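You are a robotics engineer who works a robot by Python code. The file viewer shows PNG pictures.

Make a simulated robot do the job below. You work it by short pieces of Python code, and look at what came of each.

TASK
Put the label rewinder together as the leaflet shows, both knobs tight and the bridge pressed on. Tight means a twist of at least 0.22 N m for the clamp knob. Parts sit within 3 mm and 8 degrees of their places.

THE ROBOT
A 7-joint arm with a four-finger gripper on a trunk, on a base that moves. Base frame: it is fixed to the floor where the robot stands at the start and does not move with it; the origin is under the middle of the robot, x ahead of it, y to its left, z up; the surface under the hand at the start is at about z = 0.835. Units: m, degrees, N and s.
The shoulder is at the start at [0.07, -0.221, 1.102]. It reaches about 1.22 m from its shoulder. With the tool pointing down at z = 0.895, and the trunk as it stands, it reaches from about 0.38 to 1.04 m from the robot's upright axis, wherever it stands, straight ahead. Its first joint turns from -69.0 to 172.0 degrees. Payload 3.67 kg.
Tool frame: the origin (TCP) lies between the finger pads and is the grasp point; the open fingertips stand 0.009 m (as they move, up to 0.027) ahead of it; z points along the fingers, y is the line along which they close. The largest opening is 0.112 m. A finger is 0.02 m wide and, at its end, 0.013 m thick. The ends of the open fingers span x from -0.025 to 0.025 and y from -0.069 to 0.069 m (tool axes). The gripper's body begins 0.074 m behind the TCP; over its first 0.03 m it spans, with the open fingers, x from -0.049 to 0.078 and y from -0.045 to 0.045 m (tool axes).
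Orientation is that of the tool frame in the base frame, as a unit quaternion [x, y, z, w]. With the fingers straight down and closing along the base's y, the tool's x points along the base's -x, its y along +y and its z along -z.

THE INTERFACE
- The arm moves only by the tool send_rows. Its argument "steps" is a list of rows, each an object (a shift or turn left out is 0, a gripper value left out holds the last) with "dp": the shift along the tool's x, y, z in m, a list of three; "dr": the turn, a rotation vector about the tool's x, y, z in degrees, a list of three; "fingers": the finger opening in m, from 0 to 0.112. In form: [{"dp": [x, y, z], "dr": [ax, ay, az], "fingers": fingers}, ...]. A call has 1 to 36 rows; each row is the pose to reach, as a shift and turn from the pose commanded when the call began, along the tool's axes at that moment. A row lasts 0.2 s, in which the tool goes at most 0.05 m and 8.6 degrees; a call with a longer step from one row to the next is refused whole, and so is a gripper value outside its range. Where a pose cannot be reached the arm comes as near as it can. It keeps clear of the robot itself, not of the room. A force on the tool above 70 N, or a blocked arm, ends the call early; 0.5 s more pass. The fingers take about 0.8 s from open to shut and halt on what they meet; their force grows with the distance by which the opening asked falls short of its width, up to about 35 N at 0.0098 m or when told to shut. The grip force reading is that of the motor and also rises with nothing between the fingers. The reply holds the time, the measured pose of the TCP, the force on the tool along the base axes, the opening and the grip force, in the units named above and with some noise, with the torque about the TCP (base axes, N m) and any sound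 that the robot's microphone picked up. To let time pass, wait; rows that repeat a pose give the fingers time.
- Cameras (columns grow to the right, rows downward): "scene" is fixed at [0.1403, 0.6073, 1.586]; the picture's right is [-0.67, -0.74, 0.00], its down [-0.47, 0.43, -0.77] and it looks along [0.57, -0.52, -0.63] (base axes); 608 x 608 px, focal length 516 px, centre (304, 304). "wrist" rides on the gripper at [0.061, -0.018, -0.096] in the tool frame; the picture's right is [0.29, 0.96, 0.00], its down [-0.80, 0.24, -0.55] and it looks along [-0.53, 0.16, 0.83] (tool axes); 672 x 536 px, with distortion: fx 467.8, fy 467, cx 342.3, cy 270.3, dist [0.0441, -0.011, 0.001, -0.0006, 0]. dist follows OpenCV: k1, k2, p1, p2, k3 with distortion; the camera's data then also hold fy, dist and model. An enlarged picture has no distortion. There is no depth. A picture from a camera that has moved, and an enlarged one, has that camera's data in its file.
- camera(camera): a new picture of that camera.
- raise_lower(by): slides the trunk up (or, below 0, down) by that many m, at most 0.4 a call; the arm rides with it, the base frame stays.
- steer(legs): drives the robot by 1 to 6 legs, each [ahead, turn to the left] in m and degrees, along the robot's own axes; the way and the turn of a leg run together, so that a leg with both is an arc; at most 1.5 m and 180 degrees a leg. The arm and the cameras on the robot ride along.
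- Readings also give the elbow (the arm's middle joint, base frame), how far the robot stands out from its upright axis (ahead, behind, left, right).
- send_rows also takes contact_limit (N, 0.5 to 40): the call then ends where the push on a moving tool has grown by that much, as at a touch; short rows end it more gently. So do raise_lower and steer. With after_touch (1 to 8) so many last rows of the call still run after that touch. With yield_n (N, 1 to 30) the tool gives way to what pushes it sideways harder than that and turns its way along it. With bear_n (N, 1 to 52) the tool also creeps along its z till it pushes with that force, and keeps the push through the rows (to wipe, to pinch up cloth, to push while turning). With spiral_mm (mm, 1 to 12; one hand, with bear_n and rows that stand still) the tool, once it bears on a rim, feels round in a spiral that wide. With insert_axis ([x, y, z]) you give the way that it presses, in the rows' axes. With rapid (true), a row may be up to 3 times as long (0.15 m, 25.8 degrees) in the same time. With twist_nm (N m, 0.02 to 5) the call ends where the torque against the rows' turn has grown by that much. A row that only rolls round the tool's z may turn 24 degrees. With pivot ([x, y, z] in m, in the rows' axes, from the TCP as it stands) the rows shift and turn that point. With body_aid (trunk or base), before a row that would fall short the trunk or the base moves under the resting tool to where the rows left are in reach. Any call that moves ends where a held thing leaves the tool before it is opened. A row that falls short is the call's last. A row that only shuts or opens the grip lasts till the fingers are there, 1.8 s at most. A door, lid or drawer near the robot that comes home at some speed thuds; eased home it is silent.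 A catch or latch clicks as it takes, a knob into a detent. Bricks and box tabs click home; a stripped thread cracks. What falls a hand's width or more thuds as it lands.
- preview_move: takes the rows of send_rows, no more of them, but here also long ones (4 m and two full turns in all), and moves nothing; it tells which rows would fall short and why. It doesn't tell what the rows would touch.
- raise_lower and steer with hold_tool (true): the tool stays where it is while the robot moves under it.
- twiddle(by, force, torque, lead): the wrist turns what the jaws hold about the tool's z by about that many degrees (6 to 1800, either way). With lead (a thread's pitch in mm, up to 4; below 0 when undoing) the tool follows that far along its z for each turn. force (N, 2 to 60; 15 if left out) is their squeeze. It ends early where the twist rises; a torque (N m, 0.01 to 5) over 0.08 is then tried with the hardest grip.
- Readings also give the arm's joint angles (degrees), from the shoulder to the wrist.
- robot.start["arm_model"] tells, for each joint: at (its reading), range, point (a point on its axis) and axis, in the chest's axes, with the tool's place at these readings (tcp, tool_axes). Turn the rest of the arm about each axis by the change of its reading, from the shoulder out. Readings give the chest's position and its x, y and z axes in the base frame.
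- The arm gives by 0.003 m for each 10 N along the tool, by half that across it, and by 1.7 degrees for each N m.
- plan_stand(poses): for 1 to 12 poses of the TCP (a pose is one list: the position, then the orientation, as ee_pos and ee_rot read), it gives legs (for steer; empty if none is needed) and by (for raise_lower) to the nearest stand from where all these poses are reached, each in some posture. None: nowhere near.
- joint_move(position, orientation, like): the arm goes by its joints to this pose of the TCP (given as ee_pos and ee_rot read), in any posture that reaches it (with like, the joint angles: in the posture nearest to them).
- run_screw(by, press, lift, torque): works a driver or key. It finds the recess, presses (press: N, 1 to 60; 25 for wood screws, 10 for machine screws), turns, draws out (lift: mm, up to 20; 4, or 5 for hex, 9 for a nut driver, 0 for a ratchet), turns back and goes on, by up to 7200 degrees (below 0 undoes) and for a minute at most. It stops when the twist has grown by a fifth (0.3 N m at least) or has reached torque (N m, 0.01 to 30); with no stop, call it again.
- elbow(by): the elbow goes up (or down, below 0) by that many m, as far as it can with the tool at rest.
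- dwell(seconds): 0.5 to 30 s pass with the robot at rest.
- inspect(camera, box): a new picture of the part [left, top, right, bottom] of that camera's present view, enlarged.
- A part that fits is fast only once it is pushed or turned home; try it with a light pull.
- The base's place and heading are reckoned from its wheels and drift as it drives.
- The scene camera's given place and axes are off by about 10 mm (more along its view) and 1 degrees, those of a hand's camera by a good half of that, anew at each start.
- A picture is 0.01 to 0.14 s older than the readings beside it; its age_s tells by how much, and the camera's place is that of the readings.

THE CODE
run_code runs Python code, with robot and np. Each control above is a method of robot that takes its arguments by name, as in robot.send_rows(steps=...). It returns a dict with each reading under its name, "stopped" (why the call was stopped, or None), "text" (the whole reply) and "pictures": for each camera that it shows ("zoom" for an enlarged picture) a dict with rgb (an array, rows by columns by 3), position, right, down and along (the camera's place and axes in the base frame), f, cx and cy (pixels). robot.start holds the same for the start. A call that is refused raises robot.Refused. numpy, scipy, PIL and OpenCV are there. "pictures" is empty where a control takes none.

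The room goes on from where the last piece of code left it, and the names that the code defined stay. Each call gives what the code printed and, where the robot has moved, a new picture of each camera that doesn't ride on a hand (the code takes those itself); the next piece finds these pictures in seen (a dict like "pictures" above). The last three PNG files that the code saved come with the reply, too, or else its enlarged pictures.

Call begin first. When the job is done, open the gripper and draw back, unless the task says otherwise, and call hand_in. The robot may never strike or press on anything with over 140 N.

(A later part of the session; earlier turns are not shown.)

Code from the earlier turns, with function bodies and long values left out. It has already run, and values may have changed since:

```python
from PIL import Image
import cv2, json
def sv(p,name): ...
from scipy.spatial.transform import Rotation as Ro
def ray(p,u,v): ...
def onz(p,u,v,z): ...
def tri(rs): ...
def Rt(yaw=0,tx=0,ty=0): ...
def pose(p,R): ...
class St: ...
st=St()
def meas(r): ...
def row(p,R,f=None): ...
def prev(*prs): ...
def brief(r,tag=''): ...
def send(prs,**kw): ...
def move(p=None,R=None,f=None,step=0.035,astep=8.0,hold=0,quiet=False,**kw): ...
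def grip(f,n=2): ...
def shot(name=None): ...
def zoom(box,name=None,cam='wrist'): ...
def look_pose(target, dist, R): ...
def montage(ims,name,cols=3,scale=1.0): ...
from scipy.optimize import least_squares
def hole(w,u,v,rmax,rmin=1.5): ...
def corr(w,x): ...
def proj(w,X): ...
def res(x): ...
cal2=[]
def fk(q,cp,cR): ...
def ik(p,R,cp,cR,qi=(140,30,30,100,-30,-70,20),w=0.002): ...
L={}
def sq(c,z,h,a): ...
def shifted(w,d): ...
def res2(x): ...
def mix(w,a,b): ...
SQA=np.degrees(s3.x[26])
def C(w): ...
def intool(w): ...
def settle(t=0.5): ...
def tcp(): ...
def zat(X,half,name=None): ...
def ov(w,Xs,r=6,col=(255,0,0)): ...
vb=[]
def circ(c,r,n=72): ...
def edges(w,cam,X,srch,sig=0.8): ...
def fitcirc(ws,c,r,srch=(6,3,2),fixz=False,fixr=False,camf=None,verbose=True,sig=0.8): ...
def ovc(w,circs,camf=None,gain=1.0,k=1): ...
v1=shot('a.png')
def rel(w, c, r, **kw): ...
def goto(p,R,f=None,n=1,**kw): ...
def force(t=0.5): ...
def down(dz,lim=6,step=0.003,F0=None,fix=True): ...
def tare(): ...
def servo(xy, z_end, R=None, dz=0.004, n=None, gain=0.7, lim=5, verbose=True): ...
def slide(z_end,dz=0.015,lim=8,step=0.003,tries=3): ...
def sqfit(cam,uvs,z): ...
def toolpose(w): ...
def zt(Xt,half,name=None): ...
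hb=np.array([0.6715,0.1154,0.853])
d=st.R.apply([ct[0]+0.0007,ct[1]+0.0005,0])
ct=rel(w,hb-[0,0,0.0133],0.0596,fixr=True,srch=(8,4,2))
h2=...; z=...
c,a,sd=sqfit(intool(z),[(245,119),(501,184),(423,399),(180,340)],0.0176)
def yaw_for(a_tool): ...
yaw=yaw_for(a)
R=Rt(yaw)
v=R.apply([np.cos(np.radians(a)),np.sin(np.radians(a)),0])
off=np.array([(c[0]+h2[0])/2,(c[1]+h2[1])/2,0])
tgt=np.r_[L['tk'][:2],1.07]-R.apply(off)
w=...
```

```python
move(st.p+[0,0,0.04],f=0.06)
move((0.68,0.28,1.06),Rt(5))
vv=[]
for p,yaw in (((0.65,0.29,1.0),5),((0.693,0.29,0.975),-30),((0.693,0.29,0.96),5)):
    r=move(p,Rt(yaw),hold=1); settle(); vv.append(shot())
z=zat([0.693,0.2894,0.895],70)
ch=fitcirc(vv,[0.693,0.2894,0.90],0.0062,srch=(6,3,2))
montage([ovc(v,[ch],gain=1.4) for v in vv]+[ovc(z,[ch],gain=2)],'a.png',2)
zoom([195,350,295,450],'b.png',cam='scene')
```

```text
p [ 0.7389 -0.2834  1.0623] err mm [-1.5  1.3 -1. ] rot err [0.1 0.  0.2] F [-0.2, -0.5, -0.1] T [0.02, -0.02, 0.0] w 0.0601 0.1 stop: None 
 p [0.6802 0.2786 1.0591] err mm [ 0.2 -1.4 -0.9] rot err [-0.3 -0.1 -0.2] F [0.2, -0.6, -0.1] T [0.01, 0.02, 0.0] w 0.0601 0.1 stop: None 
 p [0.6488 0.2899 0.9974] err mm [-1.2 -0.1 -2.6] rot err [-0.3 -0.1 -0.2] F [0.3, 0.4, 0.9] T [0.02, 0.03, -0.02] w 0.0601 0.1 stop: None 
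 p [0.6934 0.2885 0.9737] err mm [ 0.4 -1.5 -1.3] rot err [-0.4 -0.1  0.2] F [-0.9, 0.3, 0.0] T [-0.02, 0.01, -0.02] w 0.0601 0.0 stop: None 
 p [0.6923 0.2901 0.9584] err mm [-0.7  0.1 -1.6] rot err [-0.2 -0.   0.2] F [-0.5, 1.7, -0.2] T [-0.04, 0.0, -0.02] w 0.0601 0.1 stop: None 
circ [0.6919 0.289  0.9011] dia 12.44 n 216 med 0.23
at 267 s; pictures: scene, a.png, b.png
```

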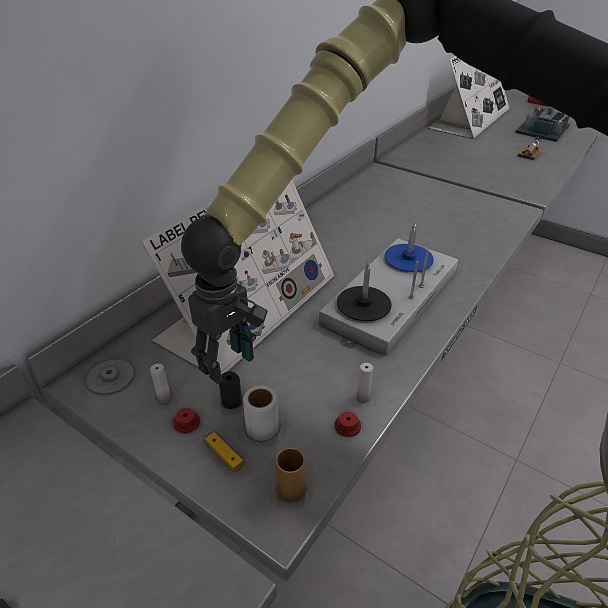

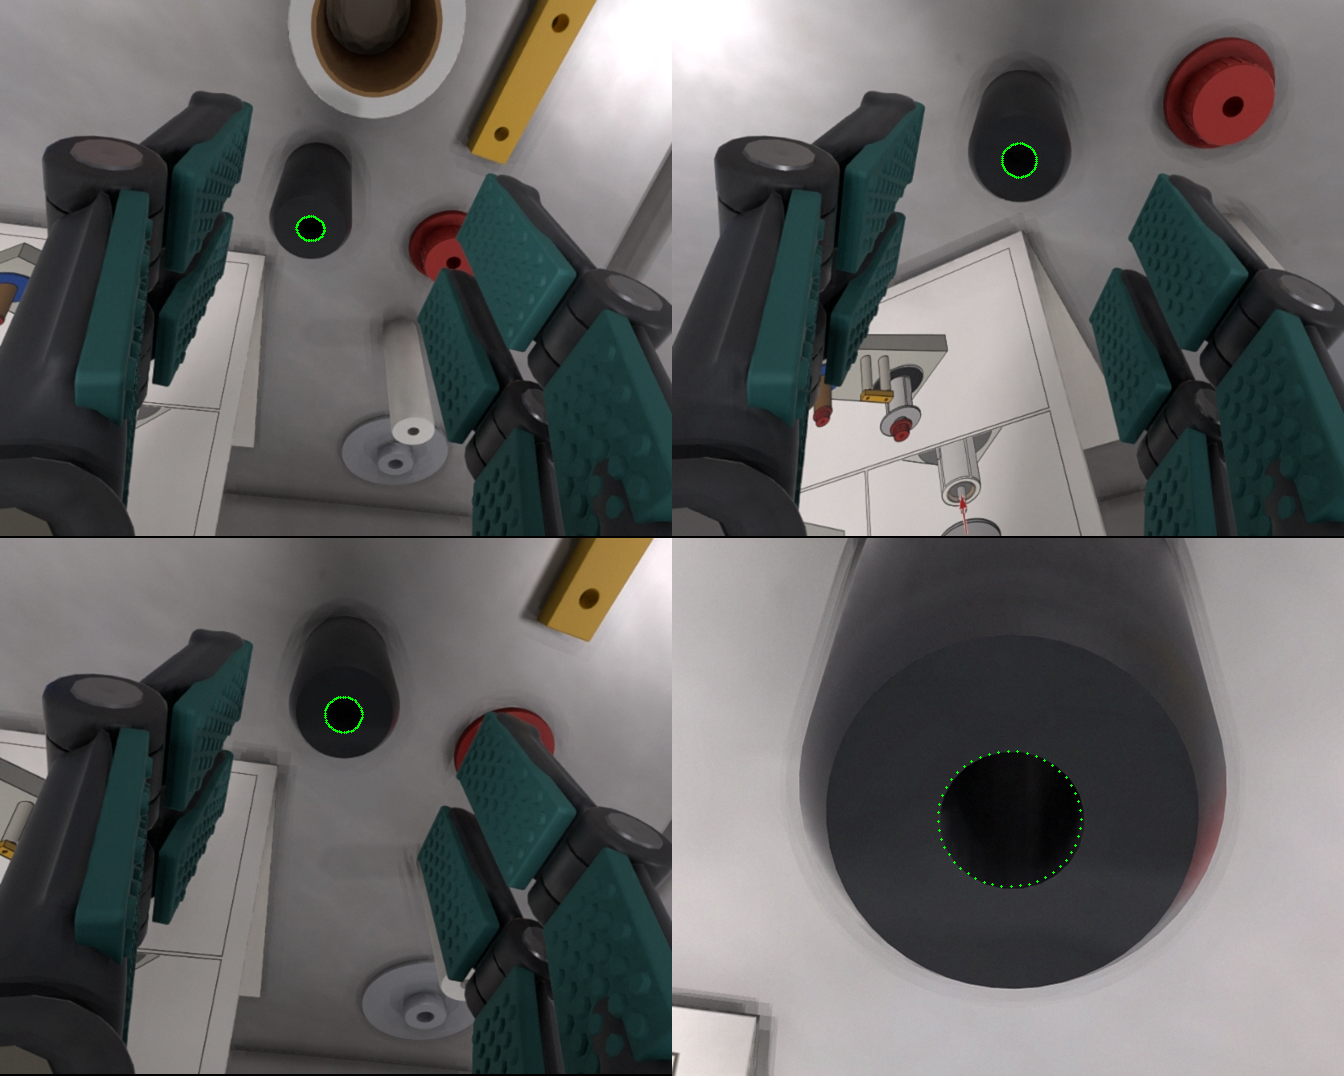

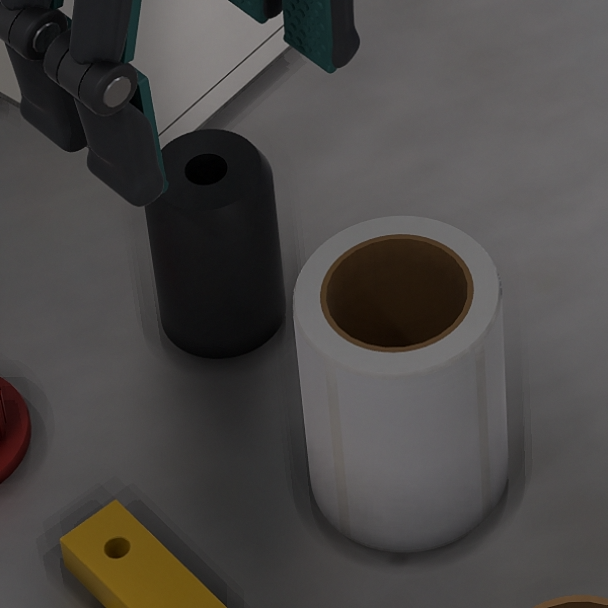

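```python
def pick(top,rh,zg,R,fo,fc,aim=(0.0,0.0),hover=0.04,lift=0.03,srch=(8,4,2),gain=1.6):
    # top: centre of a circle (radius rh) on the part's top; zg: TCP height of the grasp
    top=np.array(top,float)
    move((*top[:2],top[2]+hover),R,f=fo,hold=1,quiet=True); settle(); w=shot()
    ct=rel(w,top,rh,fixz=True,srch=srch); im0=ovc(w,[ct],camf=intool,gain=gain)
    if abs(ct[3]-rh)>0.1*rh or np.hypot(*ct[:2])>0.008: print('NOT FOUND'); Image.fromarray(im0).save('a.png'); return None
    pm,Rm=toolpose(w); d=st.R.apply([ct[0]-aim[0],ct[1]-aim[1],0])
    r=move(st.p+d+[0,0,-0.002],hold=1,quiet=True)
    r=move(st.p+[0,0,zg-pm[2]+0.002],step=0.005,contact_limit=3,hold=1,quiet=True)
    if r['stopped']: Image.fromarray(im0).save('a.png'); return None
    settle(); w=shot(); pm,Rm=toolpose(w); zt_=pm[2]-top[2]
    ct=fitcirc([w],[aim[0],aim[1],zt_],rh,camf=intool,fixz=True,srch=(12,5,2))
    if np.hypot(ct[0]-aim[0],ct[1]-aim[1])>0.0012 and abs(ct[3]-rh)<0.1*rh:
        move(st.p+0.8*st.R.apply([ct[0]-aim[0],ct[1]-aim[1],0]),hold=1,quiet=True); settle(); w=shot()
        ct=fitcirc([w],[aim[0],aim[1],zt_],rh,camf=intool,fixz=True,srch=(12,5,2))
    im1=ovc(w,[ct],camf=intool,gain=gain)
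    for f in np.linspace(fo,fc,4)[1:]: r=send([(st.p,st.R,f)])
    grip(fc,2)
    move(st.p+[0,0,lift],step=0.008,hold=1); settle(); w=shot()
    h=fitcirc([w],[aim[0],aim[1],zt_],rh,camf=intool,fixz=True,srch=(12,5,2))
    montage([im0,im1,ovc(w,[h],camf=intool,gain=gain)],'a.png',2)
    return h
h=pick([0.6919,0.289,0.901],0.00625,0.895,Rt(5),0.056,0.026)
```

```text
circ [-0.0002  0.0002  0.0383] dia 12.43 n 72 med 0.04
circ [ 0.0018 -0.0003 -0.0047] dia 12.41 n 72 med 0.05
circ [-0.0001 -0.0001 -0.0047] dia 12.47 n 72 med 0.04
grip p [0.6916 0.2884 0.8964] err mm [ 1.  -0.4 -0.3] rot err [-0.1  0.1  0. ] F [-0.6, 0.8, 0.6] T [0.02, -0.01, -0.03] w 0.0374 32.8 stop: None 
 p [0.692  0.29   0.9239] err mm [ 1.4  1.2 -2.8] rot err [-0.1  0.1  0.2] F [0.4, 1.0, -0.7] T [-0.03, 0.02, -0.01] w 0.0374 31.9 stop: None 
circ [ 0.0004 -0.0005 -0.0047] dia 12.39 n 72 med 0.05
at 277 s; pictures: scene, a.png
```

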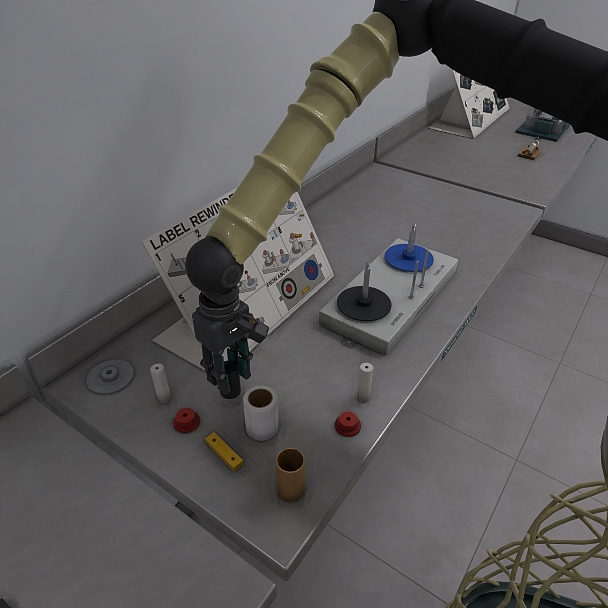

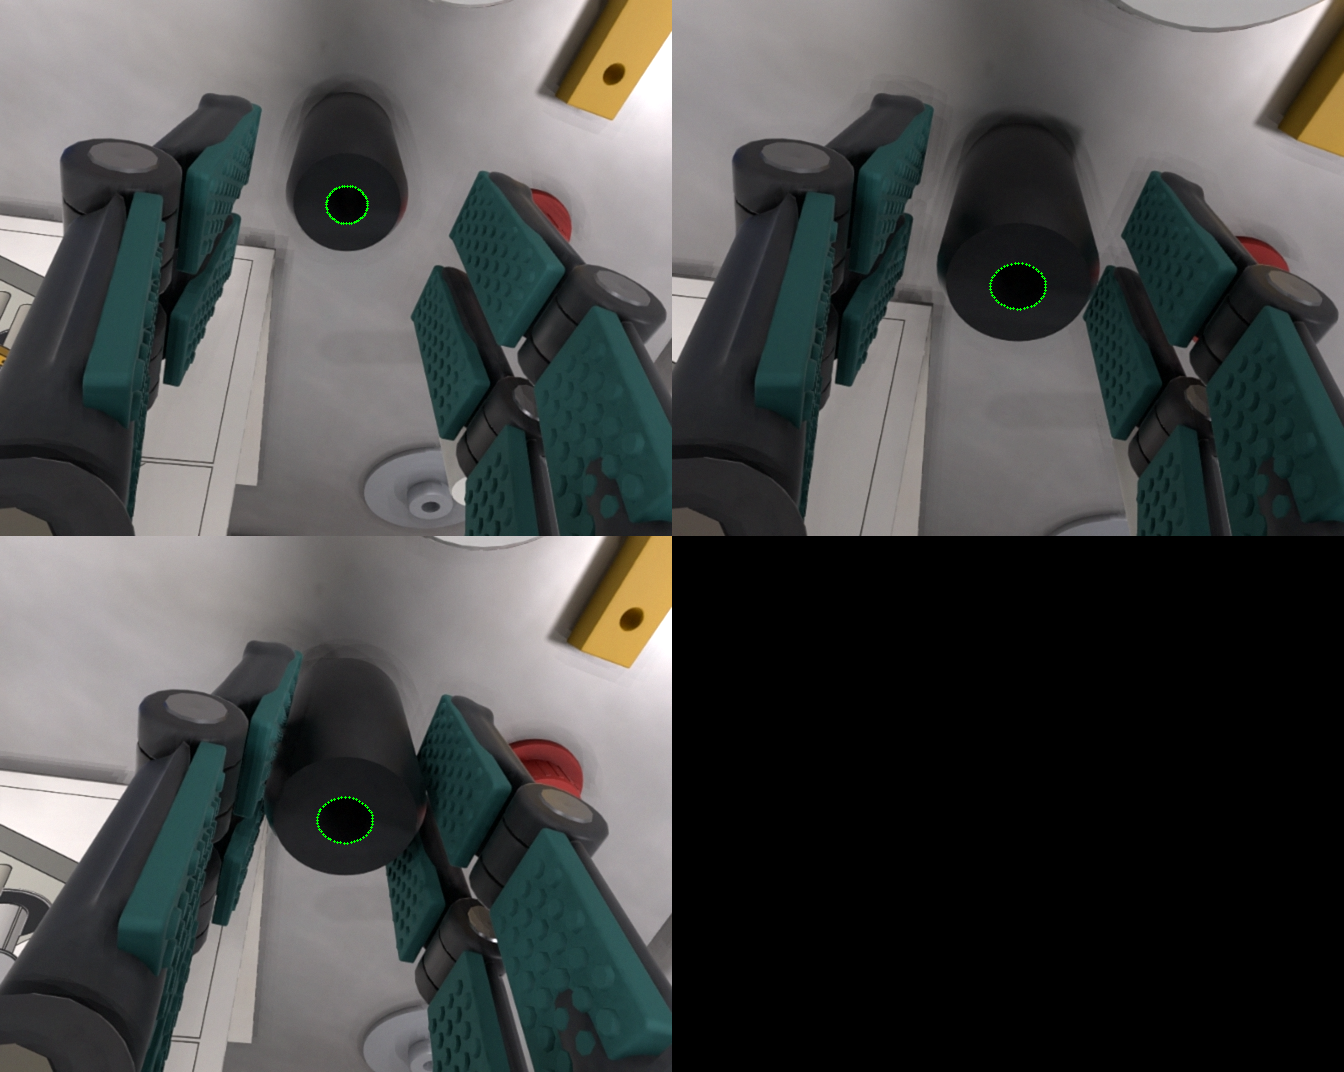

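```python
def vservo(ref,offb,z_end,R,n=3,gain=0.75,lim=5,name=None,srch=(8,4,2),wt=0.8):
    # ref: (x,y,z,r) circle concentric with the target; offb: part's lower mouth in tool frame
    for i in range(n+1):
        settle(); w=shot(); pm,Rm=toolpose(w)
        x=fitcirc([w],ref[:3],ref[3],fixz=True,fixr=True,srch=srch,verbose=False)
        b=pm+Rm.apply(offb); ev=x[:2]-b[:2]; er=np.array(ref[:2])-b[:2]
        print('  z %.4f'%pm[2],'vis',np.round(ev*1000,2),'read',np.round(er*1000,2),np.round((Rm*R.inv()).as_rotvec(degrees=True),2))
        if np.linalg.norm(ev-er)>0.004: print('disagree'); Image.fromarray(ovc(w,[x],gain=1.4)).save('a.png'); return True
        if i==n: break
        e=wt*ev+(1-wt)*er
        r=move(st.p+np.r_[gain*e,(z_end-pm[2])/(n-i)],Ro.from_rotvec(0.4*(R*Rm.inv()).as_rotvec())*st.R,step=0.003,contact_limit=lim,quiet=True)
        if r['stopped']: print('servo stopped'); return True
    if name: Image.fromarray(ovc(w,[x],gain=1.4)).save(name)
    return False
REFU=np.r_[L['un'][:2],0.883,0.0596]; REFT=np.r_[L['tk'][:2],0.883,0.0596]
offb=np.array([0.0003,-0.0004,0.0613]); R=Rt(12)
move((st.p[0],st.p[1],1.09)); tgt=np.r_[L['un'][:2],1.09]-R.apply([*offb[:2],0])
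move(tgt,R); move(np.r_[tgt[:2],1.072])
if not vservo(REFU,offb,L['un'][2]+offb[2]+0.003,R,name='a.png'):
    tare()
    for dz in (0.008,0.008,0.008,0.008):
        stop,F=down(dz,lim=5,step=0.002)
        if stop: break
shot('b.png')
```

```text
p [0.6883 0.2874 1.0889] err mm [-2.3 -1.4 -1.1] rot err [-0.2  0.1  0. ] F [-0.2, -0.6, -0.9] T [-0.01, -0.01, -0.02] w 0.0374 32.3 stop: None 
 p [ 0.6926 -0.0697  1.0893] err mm [ 0.5 -0.3 -0.7] rot err [-0.5 -0.   0.1] F [0.4, -0.4, -0.4] T [-0.02, 0.0, 0.01] w 0.0374 32.4 stop: None 
 p [ 0.6933 -0.0705  1.072 ] err mm [ 1.2 -1.1  0. ] rot err [-0.1 -0.2  0.1] F [0.9, 0.4, -1.4] T [0.0, -0.01, -0.01] w 0.0374 31.9 stop: None 
  z 1.0719 vis [-0.05 -0.49] read [-1.03  0.18] [-0.09 -0.23  0.07]
  z 1.0651 vis [ 0.96 -0.47] read [ 1.41 -0.18] [-0.06 -0.17  0.09]
  z 1.0587 vis [ 0.38 -0.2 ] read [-0.15  0.37] [-0.13 -0.21  0.12]
  z 1.0560 vis [-0.76 -0.49] read [-1.48 -0.28] [0.2  0.22 0.14]
tare [-0.1 -1.1 -0.5] [-0.01 -0.01  0.  ]
down z 1.0483 [0.6923, -0.0693] F [0.7 0.5 0.5] T [0.   0.   0.01] w 0.0374  []
down z 1.0415 [0.6925, -0.0696] F [-0.2  1.2  0. ] T [-0.01  0.    0.  ] w 0.0374  []
down z 1.0347 [0.6924, -0.0695] F [-1.6 -0.9  1.8] T [-0.04  0.14  0.02] w 0.0374  []
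down z 1.0252 [0.6916, -0.0706] F [-1.9 -0.8  0.1] T [-0.09  0.16  0.02] w 0.0374  []
at 297 s; pictures: scene, a.png, b.png
```

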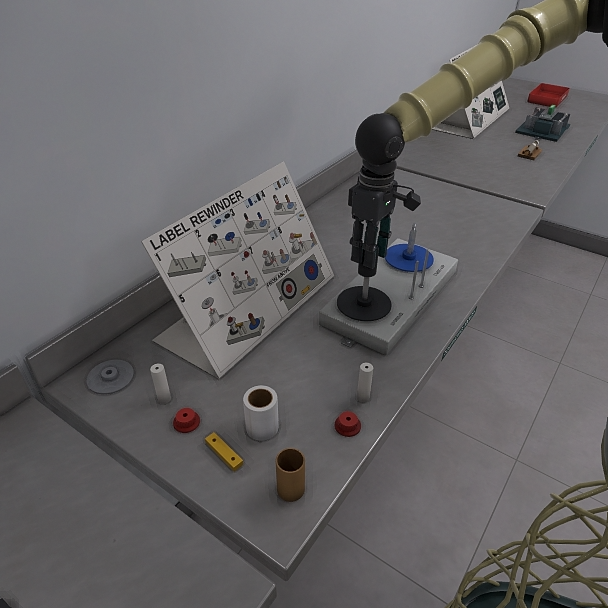

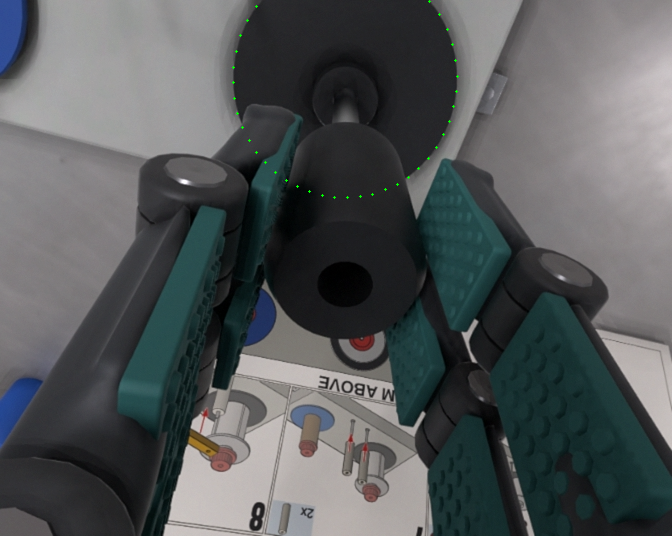

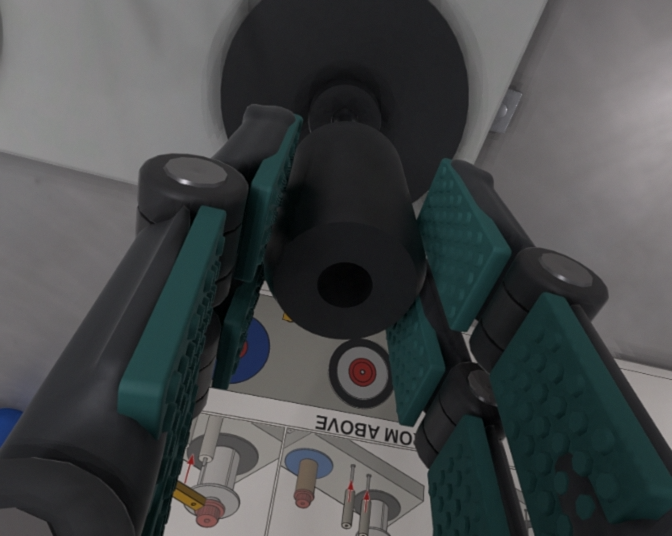

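```python
if not slide(0.965,tries=1):
    stop,F=down(0.014,lim=4,step=0.0015); print(tcp()[0])
    grip(0.054,3)
    move(st.p+[0,0,0.04],step=0.01,contact_limit=8); move(st.p+[0,0,0.04],hold=1); settle(); w=shot('a.png')
zoom([320,240,420,340],'b.png',cam='scene')
```

```text
down z 1.0095 [0.693, -0.0719] F [-3.3  0.2  1. ] T [-0.03  0.16  0.  ] w 0.0374  []
down z 0.9946 [0.6916, -0.0696] F [ 0.9 -0.1 -0.2] T [-0.04  0.01  0.03] w 0.0374  []
down z 0.9794 [0.6912, -0.0692] F [-1.8 -1.7  1. ] T [-0.04 -0.01 -0.01] w 0.0374  []
down z 0.9661 [0.6915, -0.0702] F [-3.2 -2.7  2. ] T [-0.08  0.   -0.02] w 0.0374  []
 p [ 0.6913 -0.0698  0.9569] err mm [0. 0. 0.] rot err [0. 0. 0.] F [-1.2, 1.5, -1.1] T [-0.01, 0.02, -0.03] w 0.0374 31.5 stop: stopped in row 9: the force on the tool changed by as much as was asked; the commanded pose now lies on the row's line, as far along as the tool got 
down z 0.9569 [0.6913, -0.0698] F [-0.9  3.4 -1. ] T [0.02 0.01 0.01] w 0.0374 STOP []
[ 0.6914 -0.0701  0.9567]
grip p [ 0.6916 -0.0704  0.9564] err mm [ 0.4 -0.1 -0.5] rot err [0.1 0.  0.3] F [-0.3, -0.3, -0.3] T [0.0, -0.01, 0.01] w 0.054 0.1 stop: None 
 p [ 0.6913 -0.0708  0.997 ] err mm [ 0.1 -0.5  0.1] rot err [0.1 0.  0.3] F [0.1, 0.1, 0.0] T [0.02, -0.05, -0.03] w 0.054 0.1 stop: None 
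 p [ 0.6907 -0.07    1.0365] err mm [-0.5  0.3 -0.4] rot err [0.1 0.1 0.3] F [-0.5, -0.2, -0.4] T [0.0, -0.03, -0.03] w 0.054 0.1 stop: None
at 314 s; pictures: scene, a.png, b.png
```

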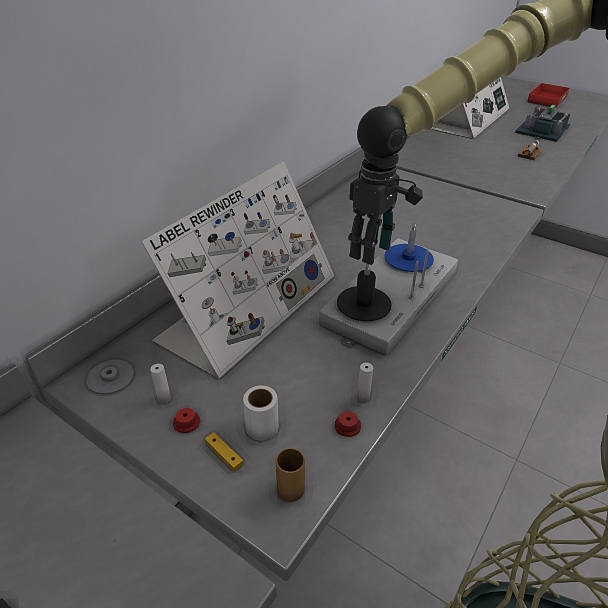

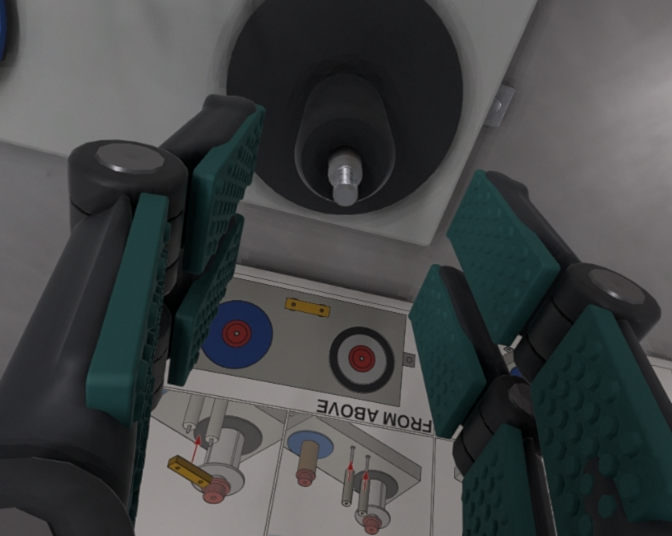

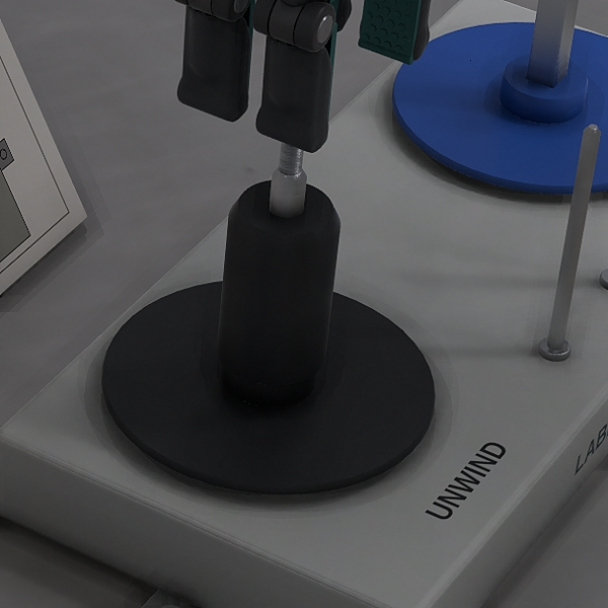

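```python
nn=np.array([np.cos(np.radians(12.9)),np.sin(np.radians(12.9)),0]); ee_=np.array([nn[1],-nn[0],0])
for w,uvs in ((vb[0],[(165,376),(450,429)]),(v1,[(130,423),(480,484)]),(cal2[4],[(20,430),(380,488)])):
    for uv in uvs:
        X=onz(C(w),*uv,0.835); print('rim foot',X,X@nn,X@ee_)
print('sleeve',np.array([1.0727,-0.1933,0])@nn,np.array([1.0727,-0.1933,0])@ee_)
for w,uv in ((v1,(414,409)),(v1,(553,148))):
    X=onz(C(w),*uv,0.835); print('leaflet foot',X,X@nn,X@ee_)
move(st.p+[0,0,0.03]); move((0.80,-0.24,1.08),Rt(12)); move((0.98,-0.26,1.06),Rt(12),f=0.06,hold=1); settle(); va=shot('a.png')
move((0.97,-0.25,1.06),Rt(12,0,-20),hold=1); settle(); vb2=shot('b.png'); print(st.r['joint angles'])
zoom([290,100,450,260],'c.png',cam='scene')
```

```text
rim foot [ 1.1534 -0.2931  0.835 ] 1.0588211078698628 0.5431702180063437
rim foot [ 1.1037 -0.0822  0.835 ] 1.0574585427320677 0.32652642642031854
rim foot [ 1.1466 -0.2572  0.835 ] 1.0602821111522096 0.506714097743353
rim foot [1.0849 0.008  0.835 ] 1.0592879512464326 0.2343776245134386
rim foot [ 1.1767 -0.3882  0.835 ] 1.0603591477106677 0.6411205595979569
rim foot [ 1.0905 -0.0125  0.835 ] 1.0602218976630322 0.2556514900112376
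sleeve 1.0024720855840066 0.4279017382821107
leaflet foot [ 1.0366 -0.0855  0.835 ] 0.9913846564738943 0.31479870149139005
leaflet foot [ 0.8468 -0.1293  0.835 ] 0.7965958333697791 0.315048036570492
 p [ 0.6921 -0.07    1.0689] err mm [0.9 0.3 2. ] rot err [0.1 0.1 0.3] F [0.3, -1.0, -0.1] T [0.0, -0.02, -0.02] w 0.054 0.1 stop: None 
 p [ 0.7979 -0.2398  1.0815] err mm [-2.1  0.2  1.5] rot err [-0.4  0.1  0.2] F [0.7, 0.3, -0.3] T [0.02, 0.0, 0.02] w 0.054 0.2 stop: None 
 p [ 0.9791 -0.2589  1.0584] err mm [-0.9  1.1 -1.6] rot err [-0.1 -0.1  0.2] F [-0.5, -0.5, -0.6] T [-0.02, -0.02, 0.0] w 0.06 0.2 stop: None 
 p [ 0.9694 -0.2472  1.0613] err mm [-0.6  2.8  1.3] rot err [-0.  -0.2  0.1] F [-0.2, 0.3, 0.4] T [-0.01, -0.02, -0.02] w 0.06 0.1 stop: None 
[137.9, 76.1, 26.5, 95.2, -93.1, -55.9, 34.7]
at 324 s; pictures: scene, a.png, b.png, c.png
```

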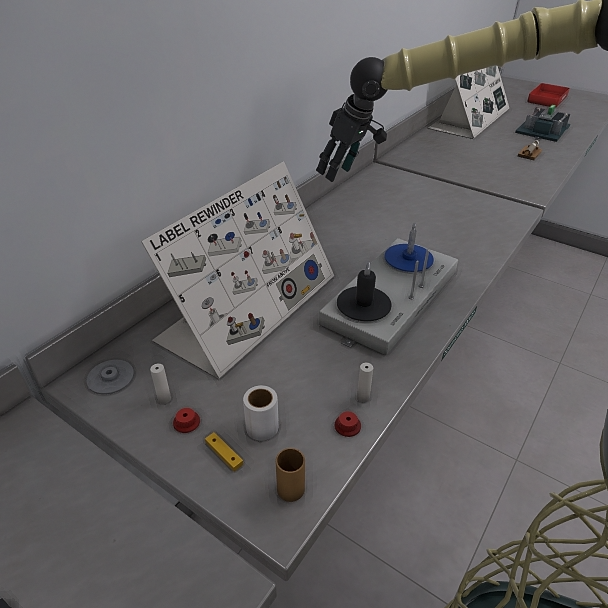

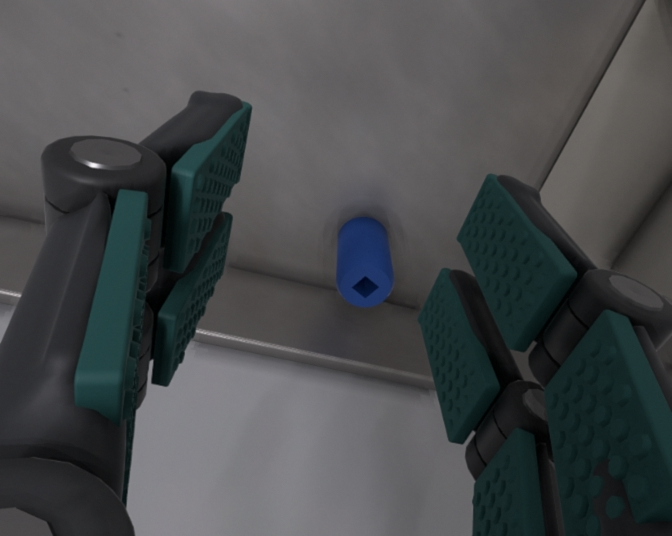

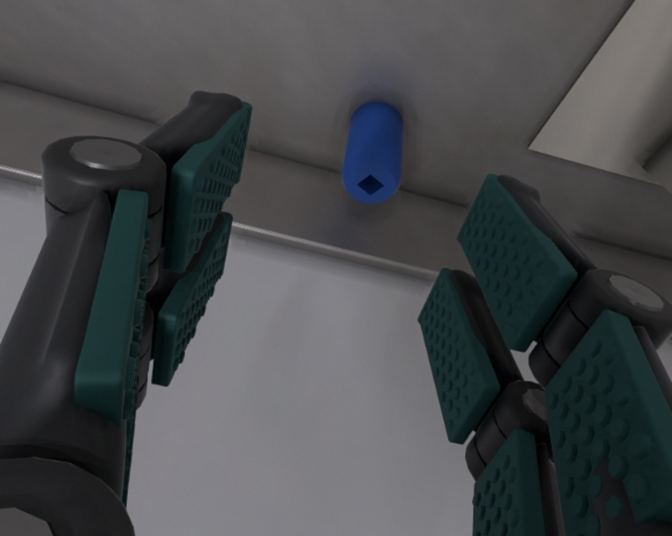

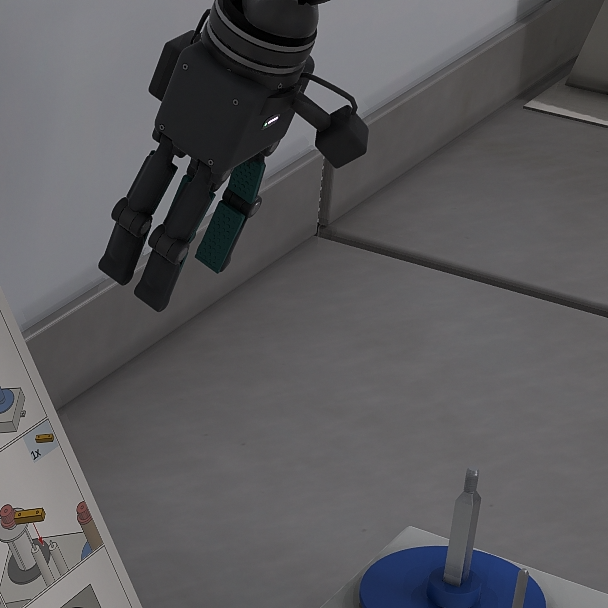

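```python
for w,uv in ((va,(300,355)),(vb2,(330,248))):
    o,d=ray(C(w),*uv); print('rim top',o+d*(1.06-o@nn)/(d@nn))
def rectpts(x,hx,hy,m=9,fr=0.75):
    t=np.linspace(-fr,fr,m); a=x[3]; Rm=np.array([[np.cos(a),-np.sin(a)],[np.sin(a),np.cos(a)]])
    sides=[np.stack([np.full(m,hx),t*hy],1),np.stack([-t*hx,np.full(m,hy)],1),np.stack([np.full(m,-hx),-t*hy],1),np.stack([t*hx,np.full(m,-hy)],1)]
    return [np.c_[s_@Rm.T+x[:2],np.full(m,x[2])] for s_ in sides]
def fitsq(w,c,ang,side=0.01265,camf=None,srch=(6,3,2),sig=0.8):
    cam=(camf or C)(w); x=np.r_[c,np.radians(ang),side/2]; free=[0,1,3,4]
    for sr in srch:
        E=[]
        for P_ in rectpts(x,x[4],x[4]):
            e=edges(w,cam,P_,sr,sig); E.append(e[(e[:,0]>0)&(e[:,0]<len(P_)-1)])
        def f(y):
            z=x.copy(); z[free]=y
            return np.concatenate([((proj(cam,P_[e[:,0].astype(int)])-e[:,1:3])*e[:,3:5]).sum(1) for P_,e in zip(rectpts(z,z[4],z[4]),E) if len(e)])
        so=least_squares(f,x[free],x_scale=[.001,.001,.1,.001],loss='cauchy',f_scale=0.7); x[free]=so.x
    print('sq',x[:3],'ang %.2f side %.2f'%(np.degrees(x[3]),x[4]*2000),'n',len(so.fun),np.median(abs(so.fun)).round(2)); return x
def ovs(w,x,camf=None,gain=1.5):
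    im=np.ascontiguousarray(np.clip(w['rgb']*float(gain),0,255).astype(np.uint8))
    for u,v in proj((camf or C)(w),np.concatenate(rectpts(x,x[4],x[4],5,1))): cv2.circle(im,(int(round(u)),int(round(v))),1,(255,255,0),-1)
    return im
x=fitsq(va,[1.0727,-0.1933,0.901],-16)
move((1.02,-0.23,1.02),Rt(12.9)); r=move((*x[:2],0.96),Rt(12.9),f=0.056,hold=1,contact_limit=5); settle(); w=shot(); print(st.r['joint angles'])
x=fitsq(w,x[:3],np.degrees(x[3])); z=zat(x[:3],60); montage([ovs(w,x),ovs(z,x)],'a.png',2)
zoom([250,110,400,260],'c.png',cam='scene')
```

```text
rim top [ 1.1353 -0.2089  0.9159]
rim top [ 1.1316 -0.1926  0.9127]
sq [ 1.0744 -0.1931  0.901 ] ang -15.18 side 12.46 n 28 0.02
 p [ 1.0189 -0.2295  1.0199] err mm [-1.1  0.5 -0.1] rot err [-0.2 -0.  -0. ] F [0.6, -0.2, 0.1] T [-0.02, -0.01, 0.02] w 0.06 0.0 stop: None 
 p [ 1.0774 -0.1894  0.9614] err mm [3.  3.7 1.4] rot err [-0.2 -0.  -0. ] F [-0.5, 0.0, -0.6] T [-0.02, -0.02, 0.03] w 0.0558 0.1 stop: None 
[104.2, 51.0, 37.9, 56.1, -57.0, -63.1, 9.7]
sq [ 1.0743 -0.1918  0.901 ] ang -15.15 side 12.58 n 28 0.04
at 331 s; pictures: scene, a.png, c.png
```

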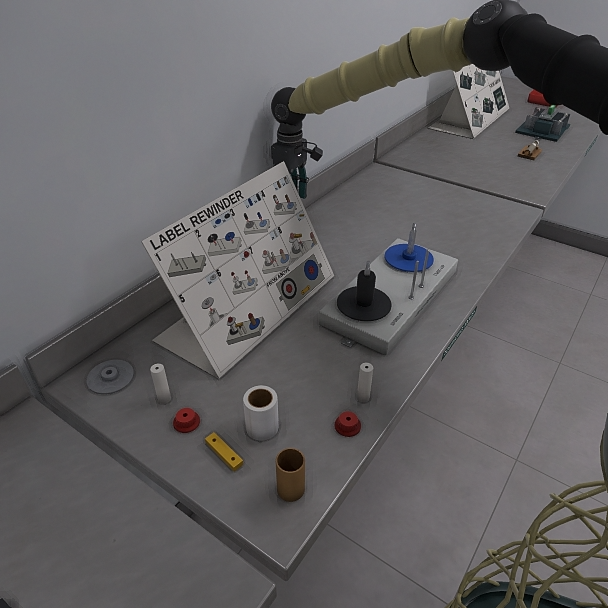

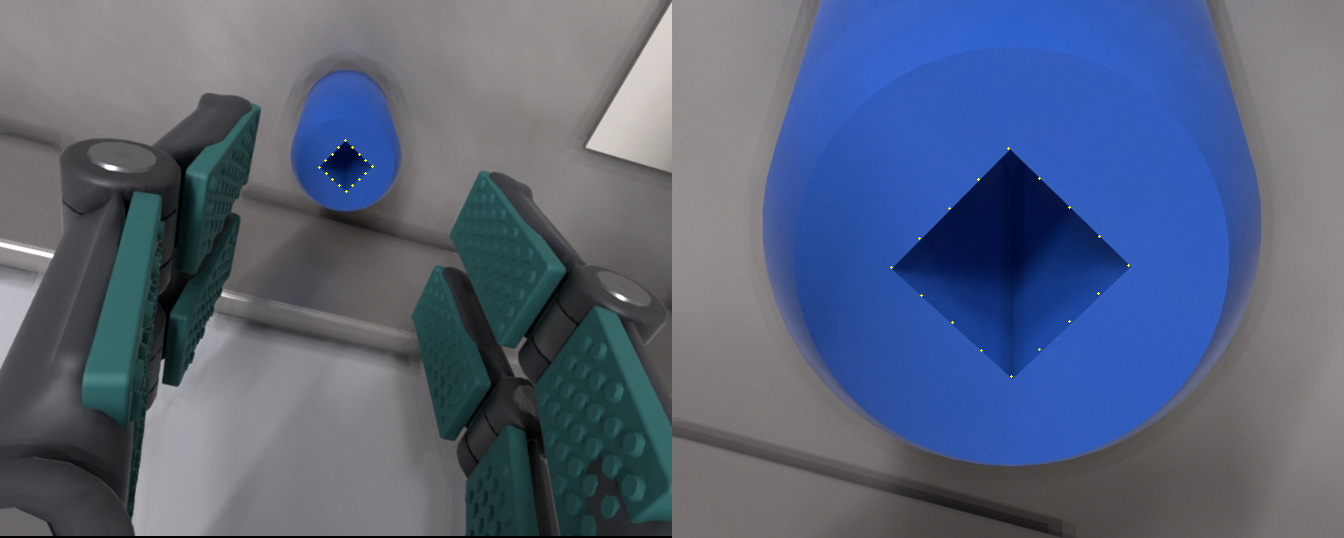

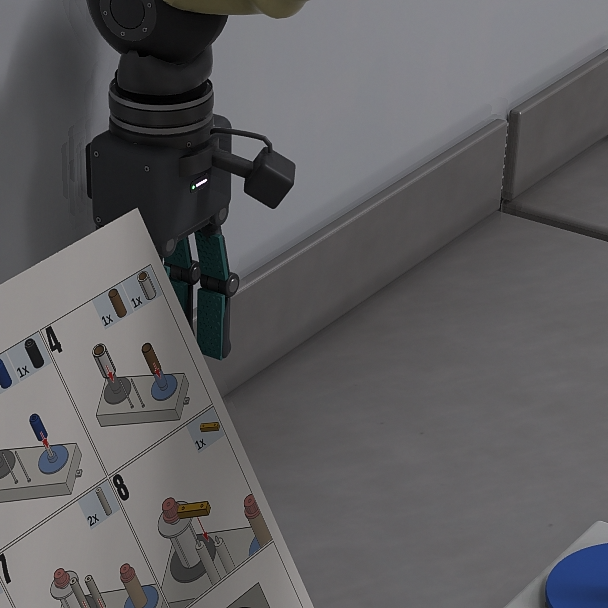

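```python
def relsq(w,X,angw,**kw):
    pm,Rm=toolpose(w); v=Rm.inv().apply([np.cos(np.radians(angw)),np.sin(np.radians(angw)),0])
    return fitsq(w,Rm.inv().apply(np.asarray(X)-pm),(np.degrees(np.arctan2(v[1],v[0]))+45)%90-45,camf=intool,**kw)
ct=relsq(w,x[:3],np.degrees(x[3]))
move(st.p+st.R.apply([ct[0],ct[1],0])-[0,0,0.004],hold=1,quiet=True)
r=move(st.p+[0,0,-(ct[2]+0.005-0.004)],step=0.005,contact_limit=3,hold=1)
settle(); w=shot(); ct=relsq(w,x[:3],np.degrees(x[3]),srch=(10,4,2))
if not r['stopped'] and np.hypot(*ct[:2])<0.004:
    if np.hypot(*ct[:2])>0.001:
        move(st.p+0.8*st.R.apply([ct[0],ct[1],0]),hold=1,quiet=True); settle(); w=shot(); ct=fitsq(w,[0,0,ct[2]],np.degrees(ct[3]),camf=intool,srch=(10,4,2))
    for f in (0.046,0.036,0.026): send([(st.p,st.R,f)])
    grip(0.026)
    move(st.p+[0,0,0.04]-0.005*nn,step=0.008,hold=1); settle(); w=shot()
    h=fitsq(w,[0,0,ct[2]],np.degrees(ct[3]),camf=intool,srch=(10,4,2))
Image.fromarray(ovs(w,h,camf=intool)).save('a.png')
```

```text
sq [ 0.0033 -0.0013  0.0604] ang 28.02 side 12.58 n 28 0.03
 p [ 1.0717 -0.1938  0.895 ] err mm [0.2 1.2 0.4] rot err [-0.2 -0.  -0. ] F [-0.2, -0.2, -0.8] T [-0.04, -0.01, 0.03] w 0.0558 0.0 stop: None 
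sq [-0.0011  0.001  -0.0055] ang 28.10 side 12.44 n 28 0.04
sq [-0.0011 -0.0006 -0.0055] ang 28.08 side 12.55 n 28 0.03
grip p [ 1.0735 -0.1935  0.8955] err mm [1.3 0.5 0.9] rot err [-0.1  0.1 -0. ] F [0.0, 0.3, 0.4] T [-0.02, 0.0, 0.0] w 0.0377 31.6 stop: None 
 p [ 1.0679 -0.1958  0.9354] err mm [ 0.6 -0.7  0.8] rot err [ 0.1  0.  -0. ] F [0.2, -0.6, -0.1] T [0.0, -0.01, -0.03] w 0.0377 32.4 stop: None 
sq [-0.0011 -0.0005 -0.0055] ang 27.84 side 12.55 n 28 0.04
at 341 s; pictures: scene, a.png
```

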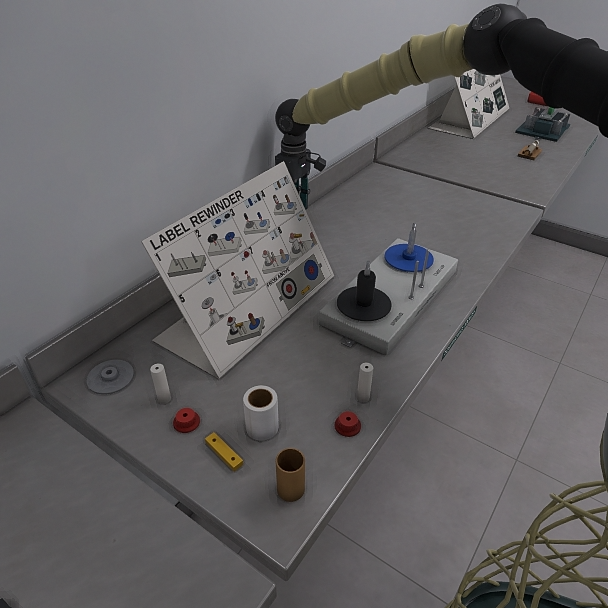

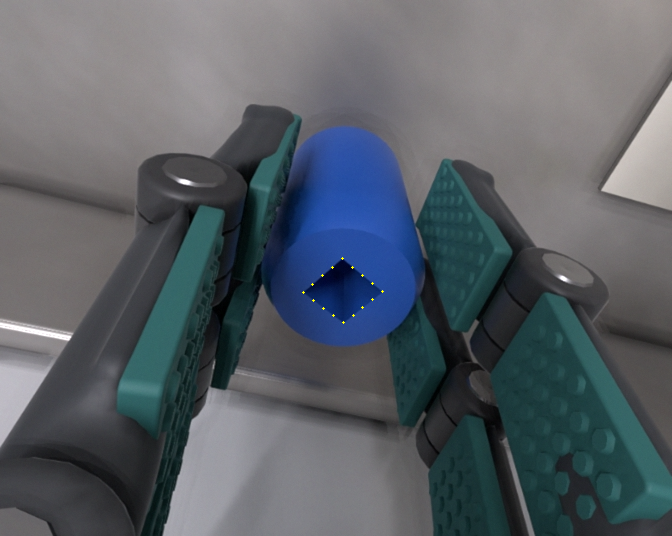

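```python
move((1.0,-0.25,1.03)); R=Rt(yaw_for(27.9)); offb=np.array([-0.0011,-0.0005,0.0605])
move((0.80,-0.26,1.08),R); move((0.768,-0.262,1.08),R,hold=1); settle()
w=shot(); h=fitsq(w,h[:3],27.9,camf=intool)
z=zat(L['tk']-[0,0,0.015],45)
im=ovs(z,np.r_[L['tk'][:2],0.9547,np.radians(SQA),0.0059]); montage([w,im],'a.png',2)
```

```text
p [ 1.     -0.2498  1.0303] err mm [0.  0.2 0.3] rot err [ 0.1  0.  -0. ] F [-0.5, -0.2, -1.5] T [0.04, 0.01, -0.02] w 0.0377 32.1 stop: None 
 p [ 0.7987 -0.2552  1.0808] err mm [-1.3  4.8  0.8] rot err [-0.4 -0.  -0.2] F [0.5, 0.9, -1.9] T [-0.03, 0.04, -0.03] w 0.0377 32.1 stop: None 
 p [ 0.7667 -0.2573  1.0814] err mm [-1.3  4.7  1.4] rot err [-0.4 -0.  -0. ] F [-0.5, 0.1, -0.7] T [0.0, -0.05, -0.01] w 0.0377 31.7 stop: None 
sq [-0.001  -0.0005 -0.0055] ang 28.00 side 12.56 n 28 0.04
at 347 s; pictures: scene, a.png
```

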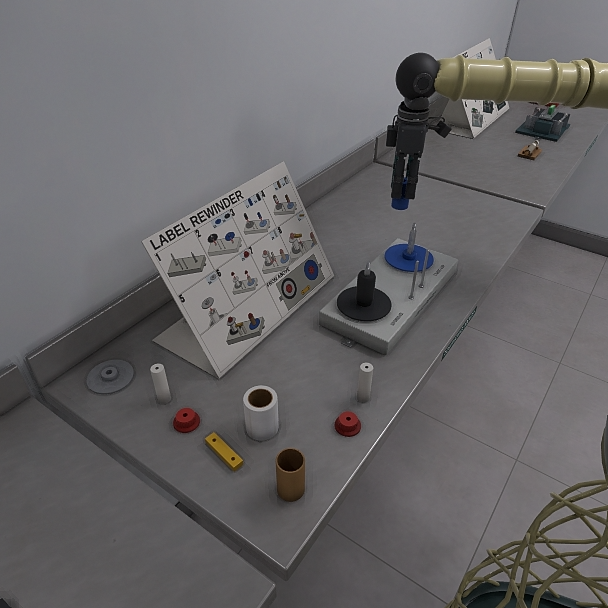

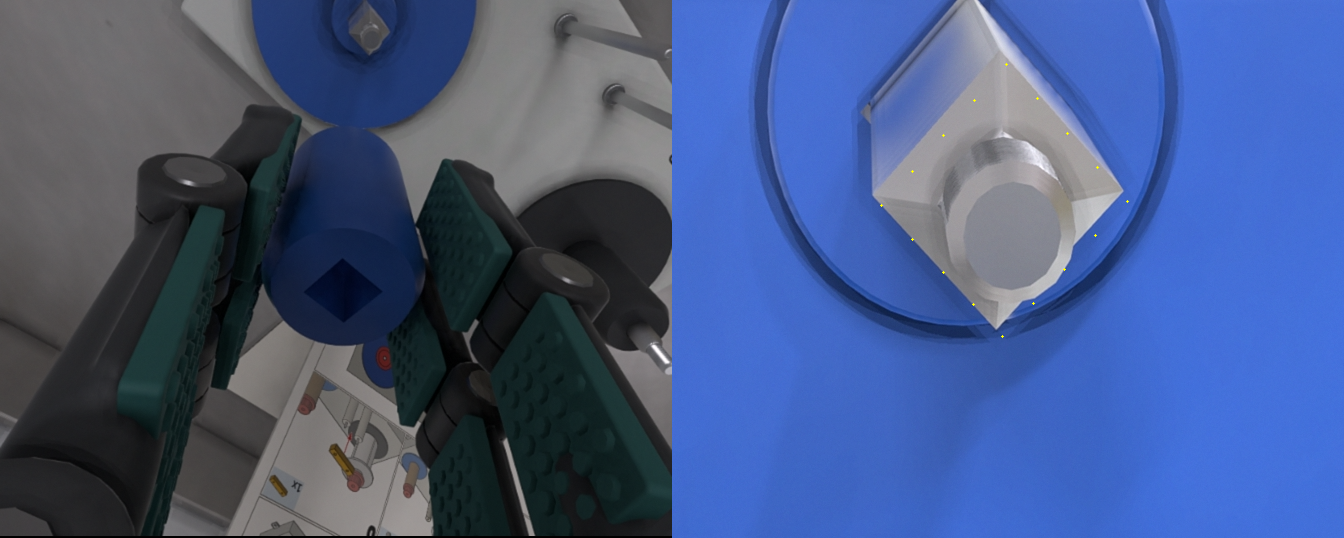

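```python
tgt=np.r_[L['tk'][:2],1.075]-R.apply([*offb[:2],0])
move(tgt-[0,0.003,0],R); move(st.p-[0,0,0.015])
ok=False
if not vservo(REFT,offb,L['tk'][2]+offb[2]+0.003,R,name='a.png'):
    tare()
    for dz in (0.008,0.008,0.008,0.008):
        stop,F=down(dz,lim=5,step=0.002)
        if stop: break
    else: ok=not slide(0.965,tries=1)
shot('b.png'); print(ok)
```

```text
p [ 0.7383 -0.2851  1.0766] err mm [-1.1  2.6  1.6] rot err [-0.4 -0.  -0. ] F [-0.1, -0.6, -1.5] T [-0.03, 0.01, -0.02] w 0.0377 31.8 stop: None 
 p [ 0.7379 -0.2888  1.0627] err mm [-1.5 -1.1  2.7] rot err [-0.3  0.  -0.2] F [0.1, -0.1, -0.8] T [-0.02, -0.01, 0.0] w 0.0377 31.5 stop: None 
  z 1.0620 vis [2.04 1.22] read [1.99 1.39] [-0.2  -0.03 -0.09]
  z 1.0538 vis [-0.83  1.26] read [-0.26  2.09] [-0.24  0.01 -0.15]
  z 1.0462 vis [-1.13  0.14] read [-1.14  1.73] [-0.23  0.01 -0.2 ]
  z 1.0411 vis [-0.01 -1.14] read [-0.08 -0.6 ] [-0.04 -0.22  0.08]
tare [ 0.1 -0.2  0. ] [-0.01  0.01 -0.01]
down z 1.0309 [0.7372, -0.2857] F [-0.7  0.5 -0.1] T [0.02 0.   0.02] w 0.0377  []
down z 1.0237 [0.7382, -0.284] F [-0.4  0.3  0.3] T [ 0.   -0.01  0.01] w 0.0377  []
down z 1.0163 [0.7392, -0.2855] F [ 0.3 -1.2  0.7] T [-0.07 -0.01 -0.01] w 0.0377  []
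down z 1.0074 [0.74, -0.2848] F [-1.3 -2.4  0.5] T [-0.06  0.06  0.  ] w 0.0377  []
down z 0.9934 [0.7397, -0.2851] F [-2.9 -1.6 -0.5] T [-0.09  0.06  0.02] w 0.0377  []
down z 0.9785 [0.7385, -0.2848] F [ 0.6 -2.3  0.9] T [-0.03 -0.11 -0.02] w 0.0377  []
down z 0.9650 [0.7402, -0.2849] F [-2.2 -3.9  0.6] T [-0.05  0.   -0.04] w 0.0377  []
True
at 370 s; pictures: scene, a.png, b.png
```

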